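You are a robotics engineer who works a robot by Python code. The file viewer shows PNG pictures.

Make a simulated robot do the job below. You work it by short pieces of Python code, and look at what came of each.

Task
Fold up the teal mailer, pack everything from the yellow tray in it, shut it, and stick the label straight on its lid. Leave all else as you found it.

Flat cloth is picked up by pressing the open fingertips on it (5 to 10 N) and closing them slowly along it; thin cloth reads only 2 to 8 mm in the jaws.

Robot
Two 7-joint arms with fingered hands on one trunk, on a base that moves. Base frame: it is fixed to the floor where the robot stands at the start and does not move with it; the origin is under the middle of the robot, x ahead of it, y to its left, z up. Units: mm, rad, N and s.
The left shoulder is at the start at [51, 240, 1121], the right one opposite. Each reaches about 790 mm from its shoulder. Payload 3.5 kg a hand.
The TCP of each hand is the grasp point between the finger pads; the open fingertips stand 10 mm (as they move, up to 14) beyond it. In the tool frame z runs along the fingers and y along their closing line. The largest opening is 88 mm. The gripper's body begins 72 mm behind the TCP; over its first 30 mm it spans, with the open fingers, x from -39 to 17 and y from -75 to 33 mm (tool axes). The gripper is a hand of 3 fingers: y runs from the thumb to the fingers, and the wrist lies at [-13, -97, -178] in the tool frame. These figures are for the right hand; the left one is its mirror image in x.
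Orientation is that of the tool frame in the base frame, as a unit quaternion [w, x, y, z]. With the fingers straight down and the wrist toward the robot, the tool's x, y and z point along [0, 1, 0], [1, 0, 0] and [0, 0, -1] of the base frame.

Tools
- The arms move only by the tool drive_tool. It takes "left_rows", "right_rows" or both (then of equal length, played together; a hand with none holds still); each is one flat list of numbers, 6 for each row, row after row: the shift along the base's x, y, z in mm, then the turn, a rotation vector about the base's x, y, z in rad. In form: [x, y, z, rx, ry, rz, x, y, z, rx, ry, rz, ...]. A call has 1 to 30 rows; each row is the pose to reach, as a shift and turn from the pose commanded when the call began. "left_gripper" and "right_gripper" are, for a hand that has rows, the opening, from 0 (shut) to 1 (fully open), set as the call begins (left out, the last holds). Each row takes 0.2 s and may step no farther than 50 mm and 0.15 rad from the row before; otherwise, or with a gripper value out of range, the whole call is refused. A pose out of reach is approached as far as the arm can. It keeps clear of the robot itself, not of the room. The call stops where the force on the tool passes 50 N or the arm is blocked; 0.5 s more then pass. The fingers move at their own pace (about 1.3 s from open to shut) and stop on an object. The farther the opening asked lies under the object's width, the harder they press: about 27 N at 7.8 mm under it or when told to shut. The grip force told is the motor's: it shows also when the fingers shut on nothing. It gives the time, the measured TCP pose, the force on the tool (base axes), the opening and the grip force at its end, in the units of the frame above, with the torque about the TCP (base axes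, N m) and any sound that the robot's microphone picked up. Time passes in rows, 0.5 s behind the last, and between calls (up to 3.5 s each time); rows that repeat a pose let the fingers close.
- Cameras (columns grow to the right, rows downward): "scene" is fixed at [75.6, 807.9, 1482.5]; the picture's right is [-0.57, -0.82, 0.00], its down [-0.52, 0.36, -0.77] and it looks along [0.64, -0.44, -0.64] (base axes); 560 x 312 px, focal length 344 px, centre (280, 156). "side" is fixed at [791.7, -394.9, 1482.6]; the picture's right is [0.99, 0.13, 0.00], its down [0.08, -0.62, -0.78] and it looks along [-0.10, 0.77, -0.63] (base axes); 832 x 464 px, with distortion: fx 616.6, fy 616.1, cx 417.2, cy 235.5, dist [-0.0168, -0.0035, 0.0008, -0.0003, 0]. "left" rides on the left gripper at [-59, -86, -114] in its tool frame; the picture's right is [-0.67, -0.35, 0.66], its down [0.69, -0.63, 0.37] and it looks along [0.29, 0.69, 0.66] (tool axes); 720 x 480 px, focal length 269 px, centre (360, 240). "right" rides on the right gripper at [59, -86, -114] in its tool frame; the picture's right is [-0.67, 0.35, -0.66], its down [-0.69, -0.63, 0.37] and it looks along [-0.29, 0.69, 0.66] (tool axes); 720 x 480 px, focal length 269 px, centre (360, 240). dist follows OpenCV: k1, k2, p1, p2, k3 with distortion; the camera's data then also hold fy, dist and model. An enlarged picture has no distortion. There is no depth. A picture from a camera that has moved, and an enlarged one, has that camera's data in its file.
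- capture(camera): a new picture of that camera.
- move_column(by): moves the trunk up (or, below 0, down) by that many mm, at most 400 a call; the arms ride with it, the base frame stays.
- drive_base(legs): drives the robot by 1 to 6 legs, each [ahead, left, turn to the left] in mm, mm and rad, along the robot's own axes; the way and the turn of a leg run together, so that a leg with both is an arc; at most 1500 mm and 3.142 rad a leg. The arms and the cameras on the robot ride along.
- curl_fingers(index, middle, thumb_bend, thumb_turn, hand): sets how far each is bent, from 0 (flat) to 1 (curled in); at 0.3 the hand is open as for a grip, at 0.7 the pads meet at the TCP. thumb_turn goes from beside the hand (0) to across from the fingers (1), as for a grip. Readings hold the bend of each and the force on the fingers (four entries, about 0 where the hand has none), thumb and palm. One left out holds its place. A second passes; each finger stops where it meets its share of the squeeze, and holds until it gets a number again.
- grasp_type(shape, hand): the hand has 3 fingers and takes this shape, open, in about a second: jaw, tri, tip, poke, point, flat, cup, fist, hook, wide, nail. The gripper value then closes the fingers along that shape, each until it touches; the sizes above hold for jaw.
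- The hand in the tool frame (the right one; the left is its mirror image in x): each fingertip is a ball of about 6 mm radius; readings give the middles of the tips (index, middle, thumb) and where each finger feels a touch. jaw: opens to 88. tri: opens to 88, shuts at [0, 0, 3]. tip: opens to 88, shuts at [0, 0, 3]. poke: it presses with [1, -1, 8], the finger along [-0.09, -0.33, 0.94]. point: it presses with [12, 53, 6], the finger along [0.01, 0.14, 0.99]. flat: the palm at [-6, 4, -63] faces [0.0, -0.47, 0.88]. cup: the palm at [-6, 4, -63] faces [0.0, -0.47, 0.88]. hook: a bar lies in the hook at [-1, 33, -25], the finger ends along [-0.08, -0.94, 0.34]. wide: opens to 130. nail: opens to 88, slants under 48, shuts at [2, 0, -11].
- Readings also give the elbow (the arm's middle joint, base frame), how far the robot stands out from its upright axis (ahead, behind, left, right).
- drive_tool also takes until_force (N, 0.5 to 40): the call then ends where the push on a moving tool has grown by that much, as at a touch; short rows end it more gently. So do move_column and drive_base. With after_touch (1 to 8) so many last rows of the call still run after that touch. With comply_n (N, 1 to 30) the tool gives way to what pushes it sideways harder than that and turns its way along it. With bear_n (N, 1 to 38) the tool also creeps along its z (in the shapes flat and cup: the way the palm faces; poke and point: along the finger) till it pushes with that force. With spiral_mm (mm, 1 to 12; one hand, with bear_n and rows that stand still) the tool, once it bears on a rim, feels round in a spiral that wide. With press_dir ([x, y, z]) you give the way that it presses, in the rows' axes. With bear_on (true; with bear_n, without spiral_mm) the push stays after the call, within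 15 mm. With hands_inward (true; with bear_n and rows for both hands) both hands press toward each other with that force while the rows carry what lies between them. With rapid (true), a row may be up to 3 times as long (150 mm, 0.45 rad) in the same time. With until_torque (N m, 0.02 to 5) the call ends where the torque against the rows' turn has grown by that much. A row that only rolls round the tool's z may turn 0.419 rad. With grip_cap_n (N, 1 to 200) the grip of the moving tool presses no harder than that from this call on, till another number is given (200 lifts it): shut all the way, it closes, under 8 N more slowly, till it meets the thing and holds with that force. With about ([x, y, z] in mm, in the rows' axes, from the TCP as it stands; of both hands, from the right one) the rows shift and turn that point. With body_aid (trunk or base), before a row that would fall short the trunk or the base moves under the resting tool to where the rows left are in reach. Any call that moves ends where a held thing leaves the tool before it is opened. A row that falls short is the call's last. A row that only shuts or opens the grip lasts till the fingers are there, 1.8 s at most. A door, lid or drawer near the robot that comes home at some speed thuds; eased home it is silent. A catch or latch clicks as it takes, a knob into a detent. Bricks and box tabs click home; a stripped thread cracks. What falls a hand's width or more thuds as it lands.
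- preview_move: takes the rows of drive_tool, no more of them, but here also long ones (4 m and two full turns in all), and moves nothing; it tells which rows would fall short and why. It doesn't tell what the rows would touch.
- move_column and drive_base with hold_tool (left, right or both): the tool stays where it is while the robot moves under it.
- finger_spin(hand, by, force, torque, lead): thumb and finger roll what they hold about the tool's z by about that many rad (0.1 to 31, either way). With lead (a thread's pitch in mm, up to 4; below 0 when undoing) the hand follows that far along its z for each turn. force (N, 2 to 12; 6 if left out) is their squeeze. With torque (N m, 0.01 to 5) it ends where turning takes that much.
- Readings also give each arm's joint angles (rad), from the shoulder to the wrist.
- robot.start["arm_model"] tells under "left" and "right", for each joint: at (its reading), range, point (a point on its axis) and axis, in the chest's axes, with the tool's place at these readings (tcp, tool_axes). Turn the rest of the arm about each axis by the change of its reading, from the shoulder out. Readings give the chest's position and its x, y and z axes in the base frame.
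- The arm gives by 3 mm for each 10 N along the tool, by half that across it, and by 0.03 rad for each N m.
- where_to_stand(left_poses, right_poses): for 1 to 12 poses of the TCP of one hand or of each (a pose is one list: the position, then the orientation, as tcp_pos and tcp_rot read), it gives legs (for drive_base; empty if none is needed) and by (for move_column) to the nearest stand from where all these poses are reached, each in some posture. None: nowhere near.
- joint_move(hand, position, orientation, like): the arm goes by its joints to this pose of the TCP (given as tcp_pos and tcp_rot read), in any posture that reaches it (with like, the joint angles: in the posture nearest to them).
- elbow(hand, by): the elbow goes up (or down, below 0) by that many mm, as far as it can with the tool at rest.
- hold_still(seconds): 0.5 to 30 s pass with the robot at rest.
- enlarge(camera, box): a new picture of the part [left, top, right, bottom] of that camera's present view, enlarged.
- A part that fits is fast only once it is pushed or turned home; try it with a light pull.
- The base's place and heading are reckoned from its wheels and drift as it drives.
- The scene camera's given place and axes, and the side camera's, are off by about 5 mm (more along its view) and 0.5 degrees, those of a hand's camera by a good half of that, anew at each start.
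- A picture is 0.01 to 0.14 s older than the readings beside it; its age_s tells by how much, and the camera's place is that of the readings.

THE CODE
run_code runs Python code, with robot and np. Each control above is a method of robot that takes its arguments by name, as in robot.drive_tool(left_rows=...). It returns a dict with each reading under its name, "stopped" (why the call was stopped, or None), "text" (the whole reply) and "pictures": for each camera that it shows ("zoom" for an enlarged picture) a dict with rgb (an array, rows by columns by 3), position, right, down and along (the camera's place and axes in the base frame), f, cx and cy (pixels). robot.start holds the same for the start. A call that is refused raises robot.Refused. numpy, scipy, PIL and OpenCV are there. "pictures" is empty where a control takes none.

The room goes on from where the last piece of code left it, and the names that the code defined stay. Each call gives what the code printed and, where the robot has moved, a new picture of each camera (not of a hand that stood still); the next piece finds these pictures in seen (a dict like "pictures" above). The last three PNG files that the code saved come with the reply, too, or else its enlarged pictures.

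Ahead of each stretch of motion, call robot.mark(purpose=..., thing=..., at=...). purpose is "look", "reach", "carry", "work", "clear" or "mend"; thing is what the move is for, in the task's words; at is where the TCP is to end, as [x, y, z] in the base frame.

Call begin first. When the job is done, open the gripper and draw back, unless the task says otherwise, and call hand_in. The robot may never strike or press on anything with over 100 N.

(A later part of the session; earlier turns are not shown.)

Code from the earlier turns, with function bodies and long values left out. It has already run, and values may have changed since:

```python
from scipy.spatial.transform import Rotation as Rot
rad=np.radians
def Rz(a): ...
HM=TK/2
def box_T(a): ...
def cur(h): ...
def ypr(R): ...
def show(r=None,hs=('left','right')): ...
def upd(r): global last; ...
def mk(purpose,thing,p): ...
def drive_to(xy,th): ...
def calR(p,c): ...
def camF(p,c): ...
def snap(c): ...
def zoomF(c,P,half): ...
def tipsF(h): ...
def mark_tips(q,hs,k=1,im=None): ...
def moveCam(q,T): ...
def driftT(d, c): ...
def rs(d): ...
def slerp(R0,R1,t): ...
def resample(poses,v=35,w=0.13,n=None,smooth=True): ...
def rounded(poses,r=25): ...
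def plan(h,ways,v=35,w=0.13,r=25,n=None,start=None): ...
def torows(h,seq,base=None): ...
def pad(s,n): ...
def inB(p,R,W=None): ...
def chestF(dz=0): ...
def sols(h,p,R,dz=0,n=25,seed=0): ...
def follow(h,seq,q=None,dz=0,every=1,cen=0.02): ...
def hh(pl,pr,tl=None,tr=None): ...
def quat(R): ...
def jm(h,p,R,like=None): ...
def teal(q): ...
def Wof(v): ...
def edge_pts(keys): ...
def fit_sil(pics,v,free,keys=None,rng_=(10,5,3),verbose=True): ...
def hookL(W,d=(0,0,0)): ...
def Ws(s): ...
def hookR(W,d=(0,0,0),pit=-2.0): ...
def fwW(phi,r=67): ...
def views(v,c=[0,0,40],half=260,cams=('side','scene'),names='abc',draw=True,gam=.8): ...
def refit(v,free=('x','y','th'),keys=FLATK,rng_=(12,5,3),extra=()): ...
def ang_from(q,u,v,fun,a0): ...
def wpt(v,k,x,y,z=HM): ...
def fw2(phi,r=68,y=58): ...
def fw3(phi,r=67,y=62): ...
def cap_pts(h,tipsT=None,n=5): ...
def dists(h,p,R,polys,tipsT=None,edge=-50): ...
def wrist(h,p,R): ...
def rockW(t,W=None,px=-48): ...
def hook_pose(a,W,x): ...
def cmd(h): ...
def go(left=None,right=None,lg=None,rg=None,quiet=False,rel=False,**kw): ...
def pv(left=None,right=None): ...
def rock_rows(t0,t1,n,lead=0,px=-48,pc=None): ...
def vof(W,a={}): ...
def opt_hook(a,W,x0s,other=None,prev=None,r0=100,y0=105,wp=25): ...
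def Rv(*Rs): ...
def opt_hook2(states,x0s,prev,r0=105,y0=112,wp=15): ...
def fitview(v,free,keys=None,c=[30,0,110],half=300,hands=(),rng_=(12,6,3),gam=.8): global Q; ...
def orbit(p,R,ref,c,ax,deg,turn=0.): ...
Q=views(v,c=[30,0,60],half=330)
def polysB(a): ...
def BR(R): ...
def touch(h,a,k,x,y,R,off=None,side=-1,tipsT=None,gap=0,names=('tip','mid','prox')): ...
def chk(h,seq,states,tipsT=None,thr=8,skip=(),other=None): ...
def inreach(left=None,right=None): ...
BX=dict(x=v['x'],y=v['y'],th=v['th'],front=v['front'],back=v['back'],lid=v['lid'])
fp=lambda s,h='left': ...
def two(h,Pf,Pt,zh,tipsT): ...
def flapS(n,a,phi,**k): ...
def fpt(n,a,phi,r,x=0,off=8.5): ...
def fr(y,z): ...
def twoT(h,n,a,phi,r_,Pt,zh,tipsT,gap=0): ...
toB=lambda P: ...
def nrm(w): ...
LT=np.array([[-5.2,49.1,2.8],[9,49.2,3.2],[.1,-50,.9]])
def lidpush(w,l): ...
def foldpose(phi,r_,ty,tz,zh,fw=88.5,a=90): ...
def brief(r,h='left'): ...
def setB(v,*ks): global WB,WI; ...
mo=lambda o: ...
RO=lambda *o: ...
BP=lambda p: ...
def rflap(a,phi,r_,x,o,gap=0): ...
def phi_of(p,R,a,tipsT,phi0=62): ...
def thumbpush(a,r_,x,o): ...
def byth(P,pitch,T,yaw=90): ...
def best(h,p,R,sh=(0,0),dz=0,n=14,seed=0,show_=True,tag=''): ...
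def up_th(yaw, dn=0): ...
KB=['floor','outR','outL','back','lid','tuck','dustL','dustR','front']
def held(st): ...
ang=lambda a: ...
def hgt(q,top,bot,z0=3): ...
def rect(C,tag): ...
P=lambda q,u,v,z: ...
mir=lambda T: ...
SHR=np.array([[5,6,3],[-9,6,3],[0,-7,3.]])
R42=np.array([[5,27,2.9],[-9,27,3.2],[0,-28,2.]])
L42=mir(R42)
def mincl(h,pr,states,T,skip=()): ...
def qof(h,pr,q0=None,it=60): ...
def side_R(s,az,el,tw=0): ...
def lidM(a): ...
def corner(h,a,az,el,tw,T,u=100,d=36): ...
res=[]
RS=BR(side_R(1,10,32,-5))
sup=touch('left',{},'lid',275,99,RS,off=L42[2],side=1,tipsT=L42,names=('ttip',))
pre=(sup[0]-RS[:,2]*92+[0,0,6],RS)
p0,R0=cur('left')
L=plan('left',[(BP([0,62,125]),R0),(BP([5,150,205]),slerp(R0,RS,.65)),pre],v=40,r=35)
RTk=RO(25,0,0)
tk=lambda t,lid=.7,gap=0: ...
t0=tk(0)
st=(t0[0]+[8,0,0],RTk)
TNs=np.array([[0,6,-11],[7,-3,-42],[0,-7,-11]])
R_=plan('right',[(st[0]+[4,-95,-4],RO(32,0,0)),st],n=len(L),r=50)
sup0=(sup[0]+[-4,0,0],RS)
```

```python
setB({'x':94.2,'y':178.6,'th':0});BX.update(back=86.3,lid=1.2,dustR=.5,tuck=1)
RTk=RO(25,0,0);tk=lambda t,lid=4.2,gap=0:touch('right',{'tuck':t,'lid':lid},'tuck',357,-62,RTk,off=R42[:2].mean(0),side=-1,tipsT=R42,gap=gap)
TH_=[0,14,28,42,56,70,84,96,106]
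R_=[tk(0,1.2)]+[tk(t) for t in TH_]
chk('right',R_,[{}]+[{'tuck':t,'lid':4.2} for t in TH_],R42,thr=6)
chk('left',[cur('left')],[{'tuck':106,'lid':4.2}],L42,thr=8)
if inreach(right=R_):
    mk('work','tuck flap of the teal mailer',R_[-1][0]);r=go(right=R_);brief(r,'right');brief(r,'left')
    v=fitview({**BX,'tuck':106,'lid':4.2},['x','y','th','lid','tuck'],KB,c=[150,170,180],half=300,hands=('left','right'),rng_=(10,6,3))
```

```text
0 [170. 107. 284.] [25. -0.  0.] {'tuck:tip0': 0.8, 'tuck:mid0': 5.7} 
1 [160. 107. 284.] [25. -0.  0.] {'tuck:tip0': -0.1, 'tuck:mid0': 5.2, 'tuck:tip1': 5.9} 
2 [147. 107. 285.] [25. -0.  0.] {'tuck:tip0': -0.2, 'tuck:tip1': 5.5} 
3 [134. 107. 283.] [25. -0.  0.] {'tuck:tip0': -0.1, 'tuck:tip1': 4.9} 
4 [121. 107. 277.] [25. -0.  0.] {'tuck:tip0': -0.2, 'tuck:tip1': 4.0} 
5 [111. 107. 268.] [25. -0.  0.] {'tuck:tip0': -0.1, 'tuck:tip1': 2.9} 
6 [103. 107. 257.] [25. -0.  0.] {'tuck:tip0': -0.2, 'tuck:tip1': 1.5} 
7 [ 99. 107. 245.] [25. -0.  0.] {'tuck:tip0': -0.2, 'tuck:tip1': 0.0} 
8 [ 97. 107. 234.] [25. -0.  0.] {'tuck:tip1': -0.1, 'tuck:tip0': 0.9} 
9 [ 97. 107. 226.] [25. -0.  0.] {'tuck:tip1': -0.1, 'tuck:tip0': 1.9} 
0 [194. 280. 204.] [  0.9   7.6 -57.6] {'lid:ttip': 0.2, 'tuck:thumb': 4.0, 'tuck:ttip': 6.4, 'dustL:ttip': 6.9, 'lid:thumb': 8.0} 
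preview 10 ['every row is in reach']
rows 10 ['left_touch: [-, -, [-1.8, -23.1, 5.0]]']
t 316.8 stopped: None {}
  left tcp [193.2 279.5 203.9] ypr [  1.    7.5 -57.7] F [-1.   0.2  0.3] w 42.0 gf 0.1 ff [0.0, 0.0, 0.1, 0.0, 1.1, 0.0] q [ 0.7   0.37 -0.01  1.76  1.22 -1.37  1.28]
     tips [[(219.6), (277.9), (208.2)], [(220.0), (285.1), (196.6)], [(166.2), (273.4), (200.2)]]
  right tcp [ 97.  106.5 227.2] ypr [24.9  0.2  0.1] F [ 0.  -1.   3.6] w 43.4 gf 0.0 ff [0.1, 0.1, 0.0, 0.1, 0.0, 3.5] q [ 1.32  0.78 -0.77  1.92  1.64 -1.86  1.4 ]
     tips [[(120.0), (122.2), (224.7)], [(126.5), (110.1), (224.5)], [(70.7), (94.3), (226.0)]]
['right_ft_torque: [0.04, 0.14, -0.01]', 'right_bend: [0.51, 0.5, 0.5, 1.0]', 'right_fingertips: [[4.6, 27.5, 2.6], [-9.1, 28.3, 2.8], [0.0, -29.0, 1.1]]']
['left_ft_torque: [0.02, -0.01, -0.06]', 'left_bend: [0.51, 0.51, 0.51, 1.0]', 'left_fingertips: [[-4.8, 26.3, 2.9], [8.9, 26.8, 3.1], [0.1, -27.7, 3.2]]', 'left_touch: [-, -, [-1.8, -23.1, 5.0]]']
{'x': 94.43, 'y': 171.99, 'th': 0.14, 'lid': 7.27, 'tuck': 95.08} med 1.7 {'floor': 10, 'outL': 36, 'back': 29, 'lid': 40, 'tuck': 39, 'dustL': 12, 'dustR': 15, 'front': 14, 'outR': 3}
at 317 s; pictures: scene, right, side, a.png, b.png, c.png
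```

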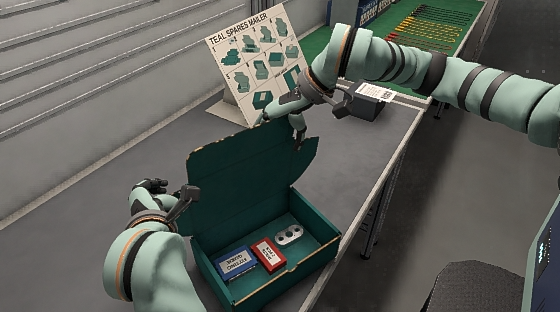

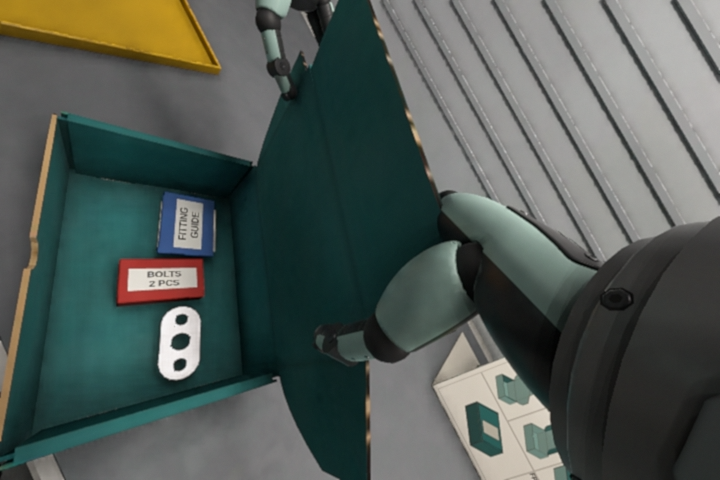

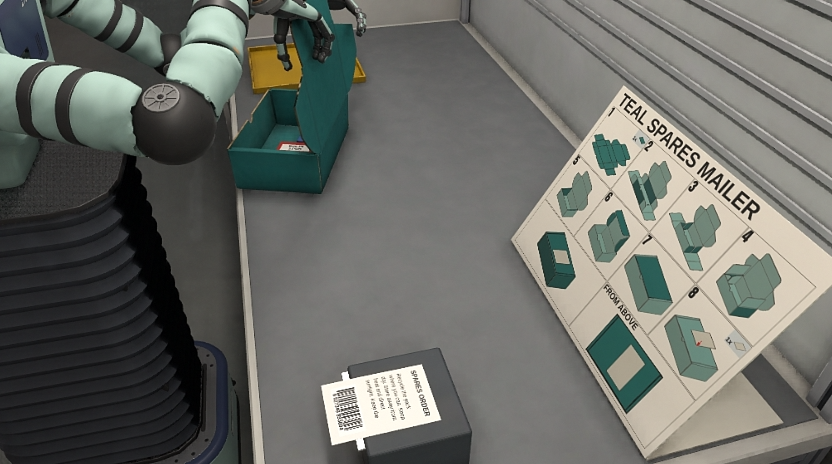

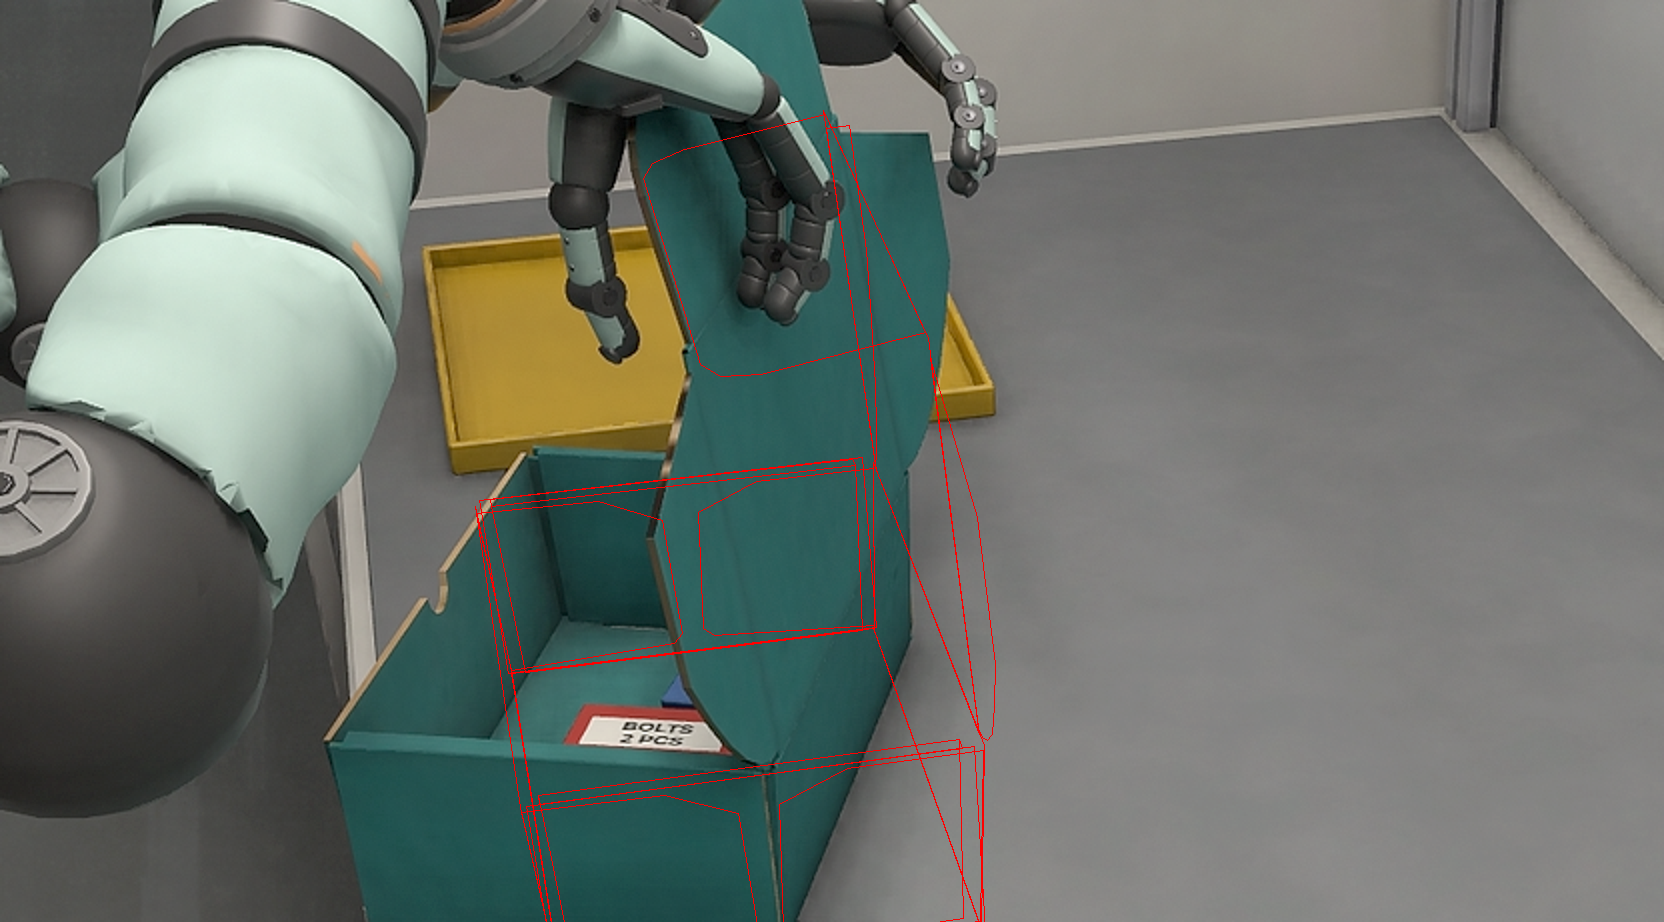

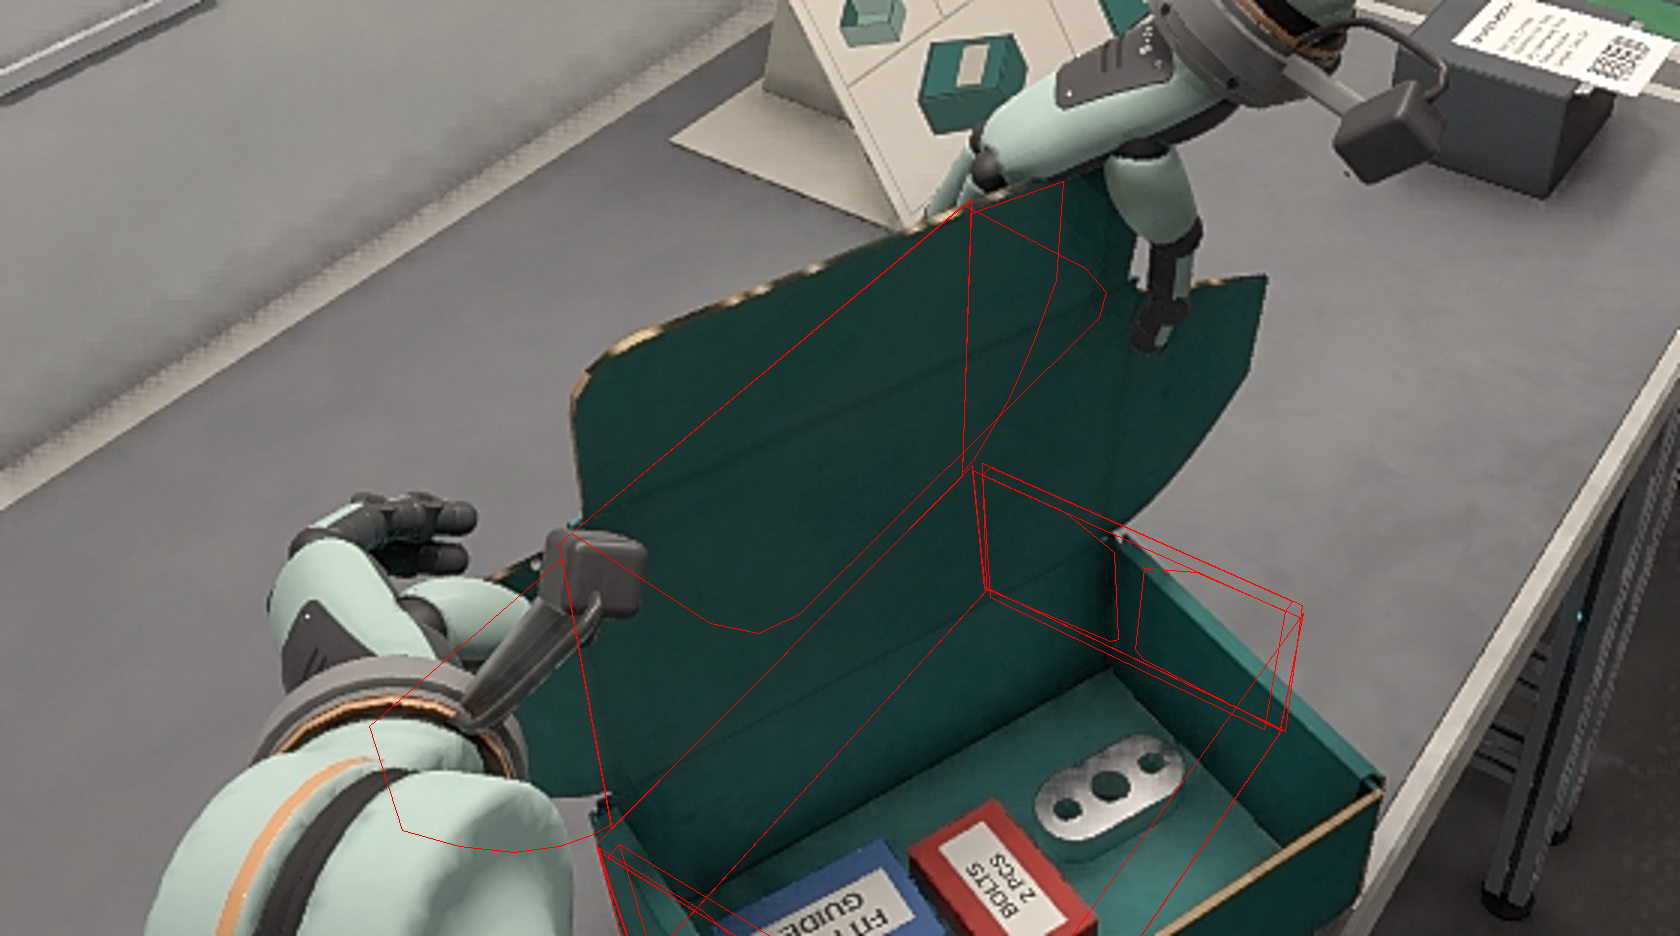

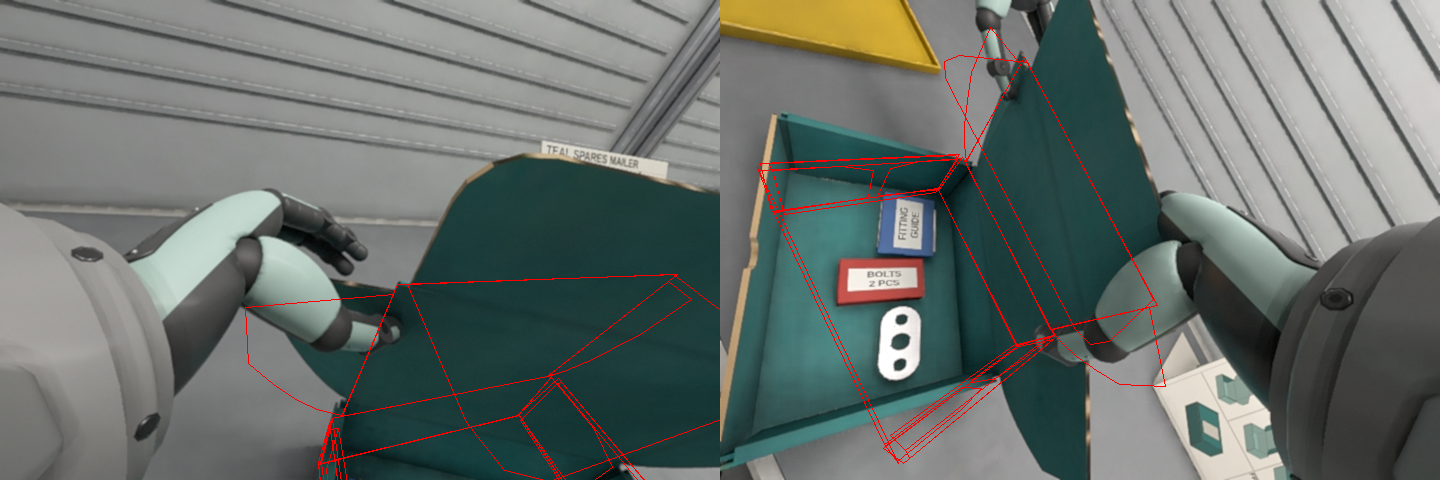

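```python
def fitall(v,free,keys=KB,c=None,hands=('left','right'),rng_=(12,6,3),half=300):
    return fitview(v,free,keys,c=c if c is not None else [v['x']+30,v['y'],140],half=half,hands=hands,rng_=rng_)
qs=Q[0];a,b=P(qs,330,737,80),P(qs,525,455,80);print(a,b,np.degrees(np.arctan2(*(b-a)[1::-1]))-90)
th=np.degrees(np.arctan2(*(b-a)[1::-1]))-90;c=(a+b)/2+Rz(rad(th))@[80,0,0]
v=fitall({**BX,'x':c[0],'y':c[1],'th':th,'lid':10,'tuck':5},['x','y','th','lid','tuck','dustL','dustR'],rng_=(15,8,4,3))
Wi=np.linalg.inv(Wof(v))
for h in('left','right'):print(h,[(Wi@np.r_[t,1])[:3].round(1) for t in tipsF(h)])
```

```text
[-47.7189 117.4363  80.    ] [ 36.9846 331.684   80.    ] -21.571518731488382
{'x': 69.43, 'y': 198.07, 'th': -21.32, 'lid': 10.37, 'tuck': 5.55, 'dustL': -14.55, 'dustR': 0.39} med 0.78 {'floor': 77, 'outR': 60, 'outL': 94, 'back': 58, 'lid': 26, 'tuck': 109, 'dustL': 66, 'dustR': 71, 'front': 105}
left [array([110.9, 129. , 208.2]), array([108.7, 135.8, 196.6]), array([ 62.8, 105.3, 200.2])]
right [array([ 74.7, -52.3, 224.7]), array([ 85.1, -61.2, 224.5]), array([ 38.9, -96.2, 226. ])]
at 317 s; pictures: a.png, b.png, c.png
```

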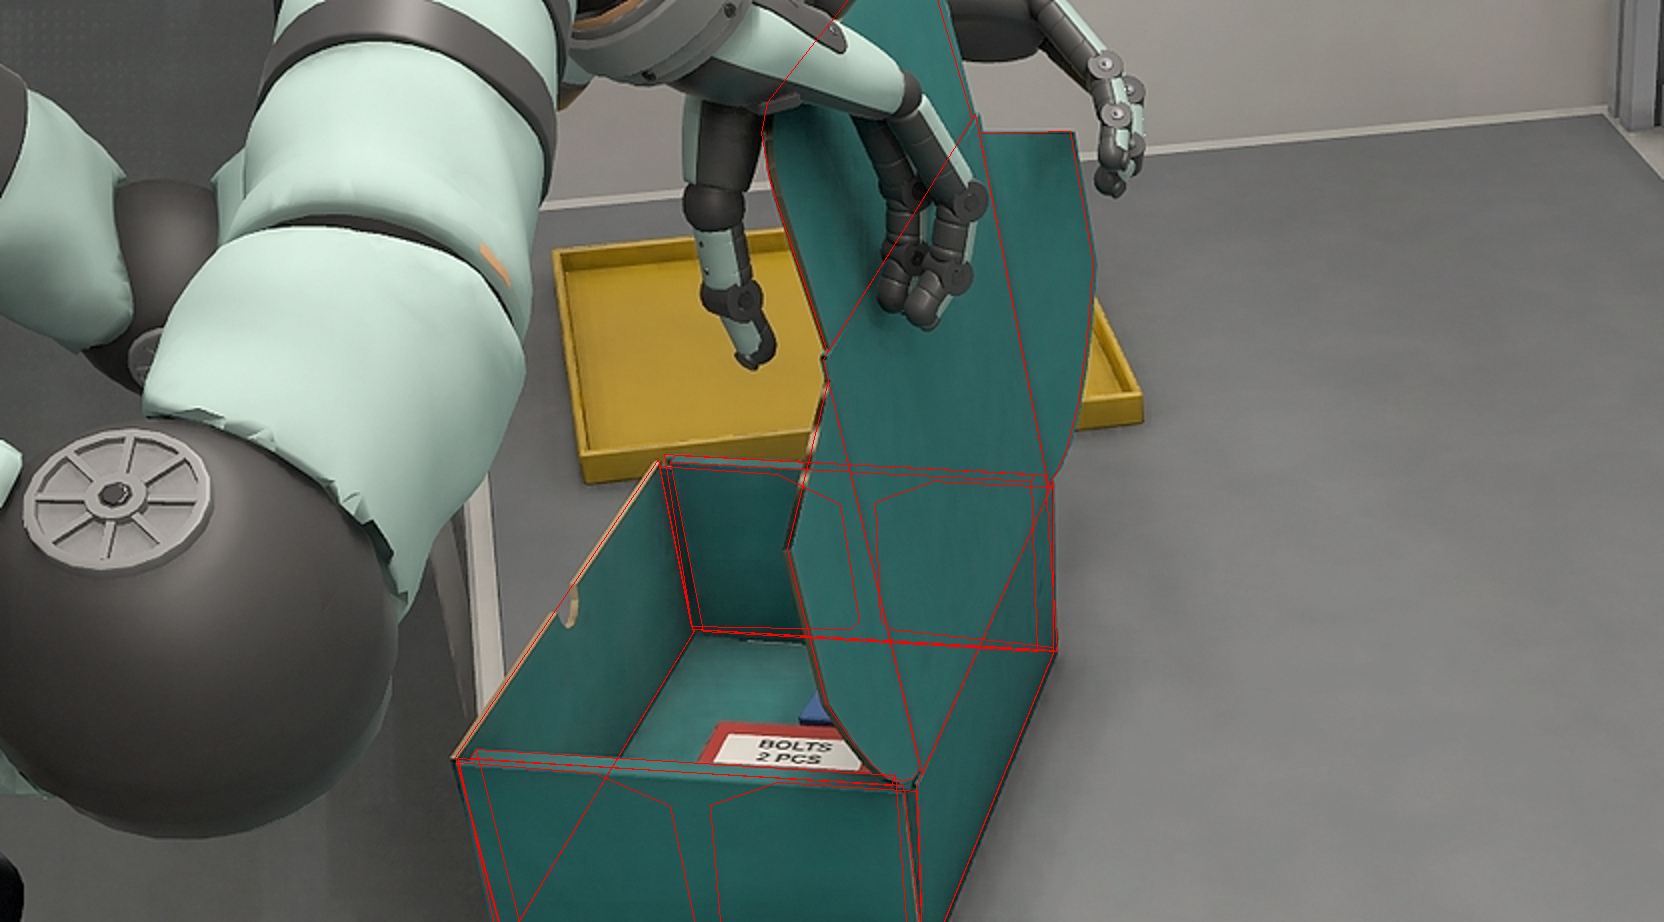

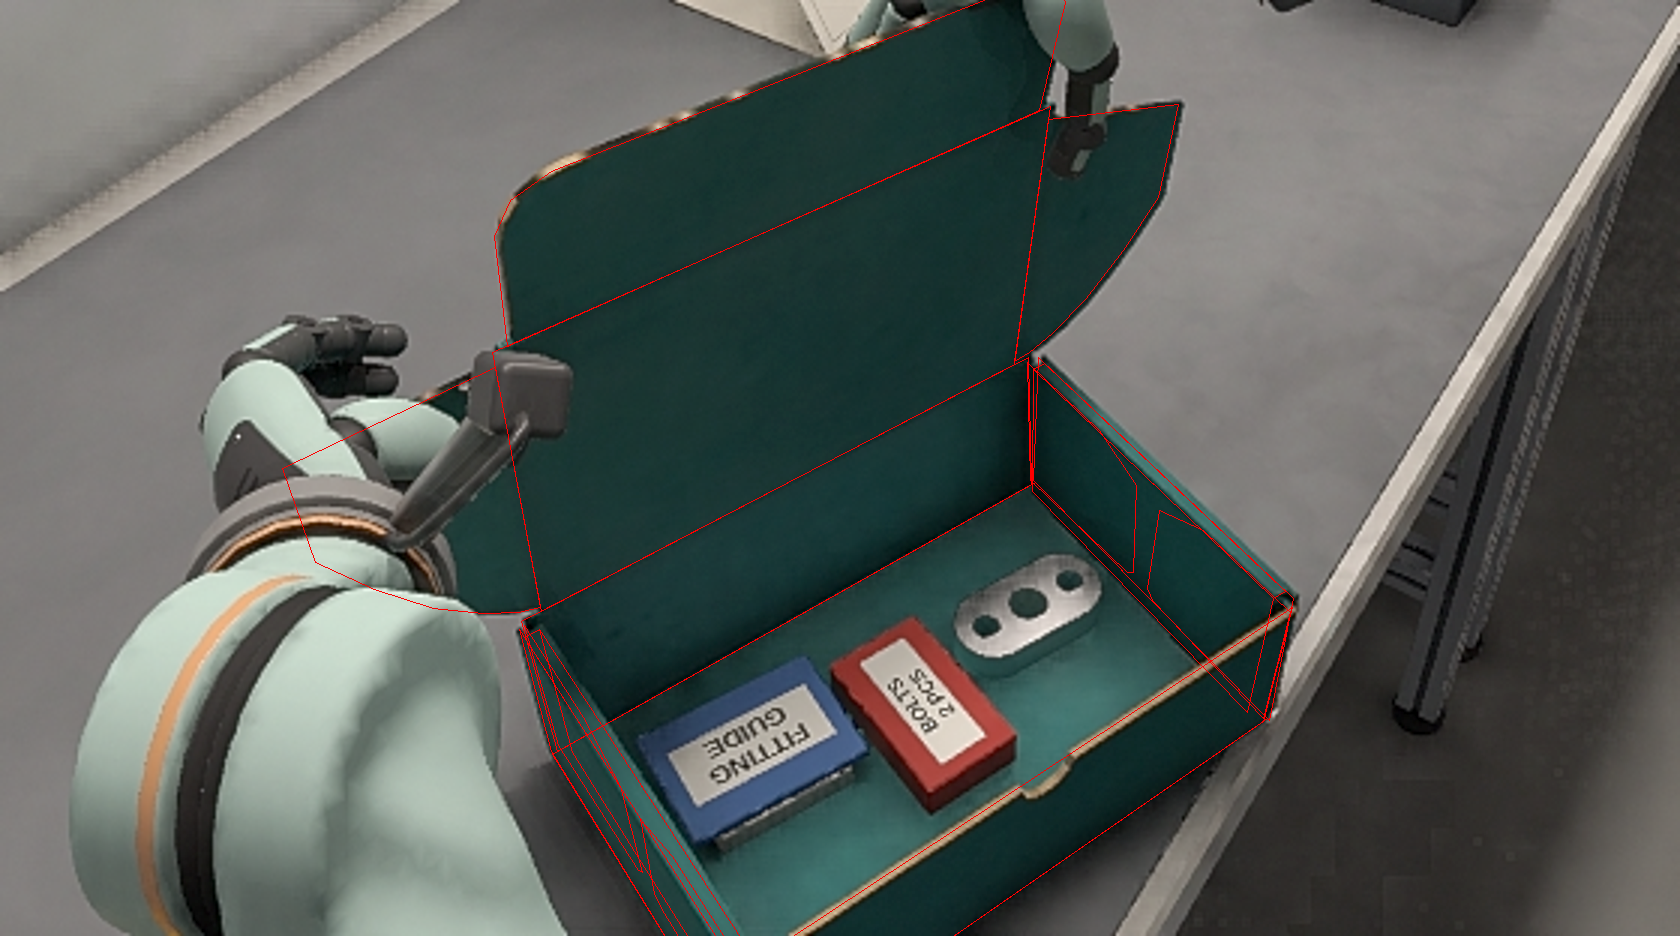

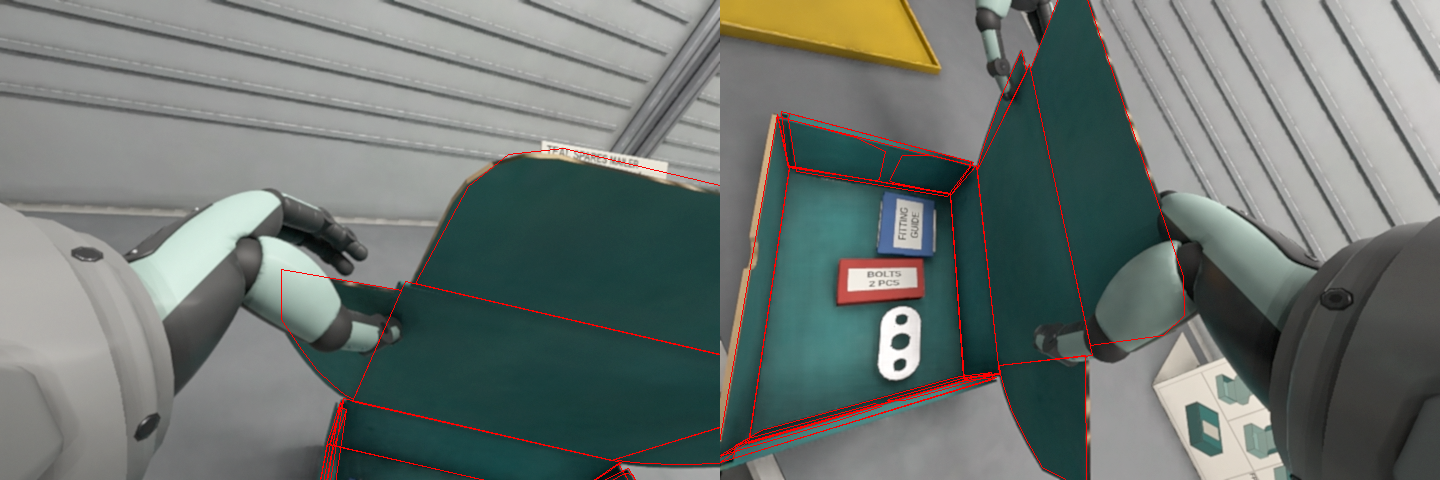

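```python
setB(v,'lid','tuck','dustL','dustR');BX0=dict(BX)
stL=lambda a:{**a}
RLs=BR(side_R(1,-2,40,0));a0={'lid':7,'tuck':2}
Lstop=touch('left',a0,'lid',277,94,RLs,off=L42[:2].mean(0),side=-1,tipsT=L42,names=('tip',))
piv=wpt({**BX,**a0},'lid',277,94)
def yawed(th,a=a0):
    c=piv[:2]+Rz(rad(th-BX0['th']))[:2,:2]@(np.array([BX0['x'],BX0['y']])-piv[:2]);return {**a,'x':c[0],'y':c[1],'th':th}
Rr=cur('right')[1];ths=[BX0['th'],-17,-12.5,-8,-3.5,1]
PR=[touch('right',yawed(t),'tuck',325,-84,Rr,off=R42[2],side=1,tipsT=R42,names=('ttip','thumb')) for t in ths]
print(yawed(1))
L=plan('left',[(cur('left')[0]+[-14,6,4],slerp(cur('left')[1],RLs,.5)),Lstop],n=5)
R1=plan('right',[(cur('right')[0]+[3,0,12],Rr),PR[0]],n=5)
chk('left',L,[a0]*9,L42,thr=8);chk('left',[Lstop]*2,[yawed(-10),yawed(1)],L42,thr=8);print()
chk('right',R1+PR[1:],[a0]*5+[yawed(t) for t in ths[1:]],R42,thr=8);follow('left',L,every=9);inreach(pad(L,10),R1+PR[1:])
# pinch-fold
def pinchT(a,phi=35,mis=0,w=54,y=-55):
    W={**BX,**a};M=Wof(W)@box_T(W)['tuck'];ex,ey,ez=M[:3,:3].T   # ex along the tuck, ez inner normal
    z=-ex*np.cos(rad(phi))+ey*np.sin(rad(phi));R=Rot.from_rotvec(ey*rad(mis)).as_matrix()@fr(-ez,z)
    return ((M@[305+w,y,HM,1])[:3]-R@[0,0,2.5],R)
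for phi in(25,45):
    SS=[yawed(1,{'tuck':t,'lid':3-.14*t}) for t in(0,20,40,60,80,104)]
    PP=[pinchT(a,phi,mis=min(12,a['tuck']*.15)) for a in SS];print(phi,[ypr(p[1]) for p in PP][-1]);chk('right',PP[::5],SS[::5],SHR,thr=8,other=Lstop)
    follow('right',resample([cur('right')]+PP,30,.12),every=4)
```

```text
{'lid': 7, 'tuck': 2, 'x': np.float64(100.12473016910754), 'y': np.float64(163.07012457298447), 'th': 1}
0 [188. 282. 205.] [ -4.1   6.3 -56. ] {} 
1 [182. 283. 207.] [ -9.1   5.  -54.4] {} 
2 [174. 281. 207.] [-13.9   3.5 -52.9] {'dustL:tip1': 7.3} 
3 [165. 275. 206.] [-18.7   1.8 -51.4] {'dustL:tip1': 5.0, 'lid:tip1': 5.8, 'lid:tip0': 6.7} 
4 [156. 267. 205.] [-23.3   0.  -50. ] {'lid:tip1': -0.0, 'lid:tip0': 0.3, 'dustL:tip1': 6.3, 'lid:mid0': 7.3} 
0 [156. 267. 205.] [-23.3  -0.  -50. ] {'lid:tip0': -0.7, 'lid:tip1': 0.7, 'lid:mid0': 8.0} 
1 [156. 267. 205.] [-23.3  -0.  -50. ] {'lid:tip0': -1.9, 'lid:tip1': 1.1} 

0 [ 99. 106. 234.] [24.9  0.2  0.1] {'tuck:palm': -8.3, 'tuck:prox0': -5.2, 'tuck:tip0': -5.1, 'lid:tip0': -4.4, 'tuck:mid0': -0.5} 
1 [103. 107. 240.] [24.9  0.2  0.1] {'tuck:palm': -1.8, 'tuck:tip0': -1.0, 'tuck:prox0': 0.2, 'lid:tip0': 2.3, 'tuck:mid0': 3.6} 
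2 [109. 108. 244.] [24.9  0.2  0.1] {'tuck:palm': 4.2, 'tuck:tip0': 4.6, 'tuck:thenar': 5.9, 'tuck:prox0': 5.9} 
3 [115. 109. 247.] [24.9  0.2  0.1] {'tuck:thenar': 0.8, 'tuck:thumb': 4.8, 'tuck:ttip': 7.7} 
4 [121. 109. 250.] [24.9  0.2  0.1] {'tuck:thenar': -4.3, 'tuck:thumb': -0.1, 'tuck:ttip': 1.9} 
5 [134. 104. 250.] [24.9  0.2  0.1] {'tuck:thenar': -4.4, 'tuck:thumb': -0.2, 'tuck:ttip': 1.7} 
6 [147.  99. 250.] [24.9  0.2  0.1] {'tuck:thenar': -4.3, 'tuck:thumb': -0.1, 'tuck:ttip': 1.6} 
7 [161.  96. 250.] [24.9  0.2  0.1] {'tuck:thenar': -4.5, 'tuck:thumb': -0.2, 'tuck:ttip': 1.4} 
8 [175.  93. 250.] [24.9  0.2  0.1] {'tuck:thenar': -4.5, 'tuck:thumb': -0.2, 'tuck:ttip': 1.4} 
9 [189.  92. 250.] [24.9  0.2  0.1] {'tuck:thenar': -4.5, 'tuck:thumb': -0.1, 'tuck:ttip': 1.4} 
   0 [ 0.74  0.48 -0.07  1.7   1.39 -1.34  1.2 ] m 0.82 err 0 elb [-143.  517.  130.]
   4 [ 0.9   0.6  -0.21  1.49  1.9  -1.53  0.91] m 0.97 err 0 elb [-113.  534.  179.]
preview 10 ['every row is in reach']
25 [25.4 77.9  5.6]
0 [186. 108. 285.] [ 0.7 -0.8 25. ] {'tuck:tip1': -1.6, 'tuck:tip0': -1.6, 'tuck:ttip': -1.6, 'tuck:thumb': 3.2, 'tuck:mid0': 6.0} 
1 [166. 108. 226.] [25.4 77.9  5.6] {'tuck:tip1': -2.6, 'tuck:ttip': -1.7, 'tuck:tip0': -1.4, 'tuck:thumb': 0.2} 
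   0 [ 1.43  0.85 -0.9   1.85  1.63 -1.65  1.41] m 0.66 err 0 elb [ -80. -206.  331.]
   4 [ 1.54  0.86 -0.97  1.58  1.67 -1.41  1.56] m 0.94 err 0 elb [ -77. -199.  362.]
   8 [ 1.27  0.89 -0.82  1.94  1.02 -1.3   1.72] m 0.57 err 0 elb [ -97. -229.  295.]
   12 [ 0.77  0.6  -0.55  2.07  0.24 -1.05  1.4 ] m 0.44 err 0 elb [-151. -197.  143.]
   16 [ 0.45  0.23 -0.35  1.87 -0.78 -0.2   1.28] m 0.63 err 0 elb [-232. -116.   53.]
45 [45.2 80.5  9.3]
0 [186. 108. 285.] [ 0.3 -1.  45. ] {'tuck:tip1': -1.6, 'tuck:tip0': -1.6, 'tuck:ttip': -1.6, 'tuck:thumb': 3.2, 'tuck:mid0': 6.0} 
1 [167. 107. 226.] [45.2 80.5  9.3] {'tuck:tip1': -3.1, 'tuck:ttip': -1.7, 'tuck:tip0': -1.1, 'tuck:thumb': 0.8} 
   0 [ 1.39  0.86 -0.88  1.87  1.63 -1.63  1.39] m 0.64 err 0 elb [ -83. -211.  323.]
   4 [ 1.38  0.92 -0.86  1.71  1.64 -1.27  1.44] m 0.8 err 0 elb [ -93. -228.  326.]
   8 [ 1.21  0.9  -0.71  1.76  1.38 -1.04  1.53] m 0.76 err 0 elb [-104. -238.  285.]
   12 [ 0.84  0.73 -0.49  1.96  0.76 -0.8   1.33] m 0.56 err 0 elb [-144. -229.  179.]
   16 [ 0.59  0.54 -0.42  1.87  0.26 -0.2   0.91] m 0.64 err 0 elb [-193. -196.  105.]
   18 [ 0.55  0.46 -0.41  1.72  0.05  0.19  0.7 ] m 0.79 err 0 elb [-204. -175.   87.]
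at 317 s; pictures: scene, side
```

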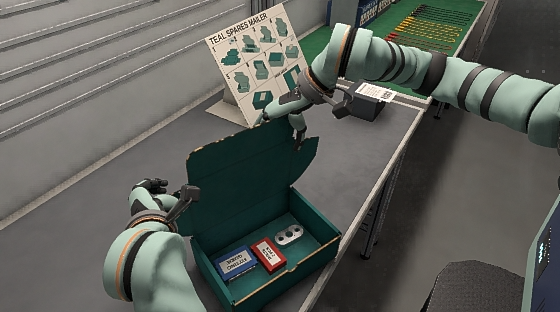

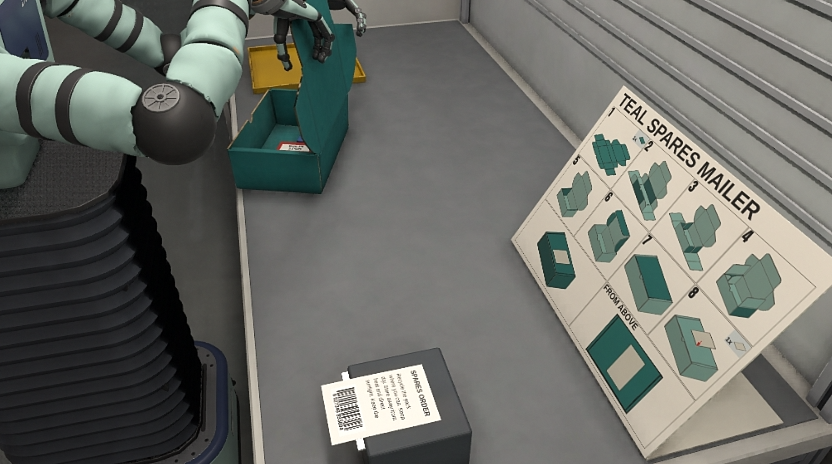

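```python
PR=[touch('right',yawed(t),'tuck',338,-82,Rr,off=R42[2],side=1,tipsT=R42,names=('ttip','thumb')) for t in ths]
R1=plan('right',[(cur('right')[0]+[3,0,16],Rr),PR[0]],n=5)
chk('right',PR[::2],[yawed(t) for t in ths[::2]],R42,thr=6)
mk('mend','teal mailer',PR[-1][0])
r=go(left=pad(L,10),right=R1+PR[1:]);brief(r,'right');brief(r,'left')
v=fitall({**BX,**yawed(-2)},['x','y','th','lid','tuck'],rng_=(25,12,6,3))
```

```text
0 [123. 111. 263.] [24.9  0.2  0.1] {'tuck:ttip': -0.1, 'tuck:thumb': 1.1, 'tuck:thenar': 3.2} 
1 [148. 101. 263.] [24.9  0.2  0.1] {'tuck:ttip': -0.1, 'tuck:thumb': 1.7, 'tuck:thenar': 3.3} 
2 [175.  95. 263.] [24.9  0.2  0.1] {'tuck:ttip': -0.1, 'tuck:thumb': 2.2, 'tuck:thenar': 3.3} 
rows 10 ['left_touch: [[-7.5, 21.7, 2.2], -, -]', 'right_touch: [-, -, [-2.9, -23.5, 3.6]]']
t 319.4 stopped: None {}
  left tcp [157.5 265.6 205.2] ypr [-23.7   0.4 -50. ] F [ 1.2 -1.  -0.9] w 42.5 gf 0.1 ff [0.8, 0.1, 0.1, 0.0, 0.1, 0.0] q [ 0.88  0.5  -0.09  1.51  1.84 -1.68  0.96]
     tips [[(179.5), (250.2), (207.1)], [(183.4), (257.9), (196.5)], [(131.1), (274.4), (202.9)]]
  right tcp [188.2  93.9 261.6] ypr [24.6  0.3 -0.1] F [-1.7 -0.2  0.9] w 43.9 gf 0.1 ff [0.0, 0.0, 0.1, 0.1, 1.3, 0.0] q [ 1.42  0.66 -0.7   1.48  1.61 -1.8   1.06]
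     tips [[(212.0), (110.3), (258.8)], [(217.8), (97.4), (258.9)], [(163.3), (82.1), (259.4)]]
['right_ft_torque: [0.01, 0.03, 0.0]', 'right_bend: [0.5, 0.5, 0.5, 1.0]', 'right_fingertips: [[5.0, 28.4, 2.9], [-9.1, 28.3, 2.8], [-0.3, -27.6, 2.0]]', 'right_touch: [-, -, [-2.9, -23.5, 3.6]]']
['left_ft_torque: [-0.03, 0.01, -0.02]', 'left_bend: [0.51, 0.51, 0.51, 1.0]', 'left_fingertips: [[-4.8, 26.3, 2.9], [8.9, 26.8, 3.1], [0.1, -27.7, 3.2]]', 'left_touch: [[-7.5, 21.7, 2.2], -, -]']
{'x': 84.67, 'y': 174.92, 'th': -6.97, 'lid': 1.47, 'tuck': -1.97} med 1.44 {'floor': 40, 'outR': 61, 'outL': 48, 'back': 12, 'lid': 34, 'tuck': 69, 'dustL': 17, 'dustR': 57, 'front': 19}
at 319 s; pictures: scene, right, left, side, a.png, b.png, c.png
```

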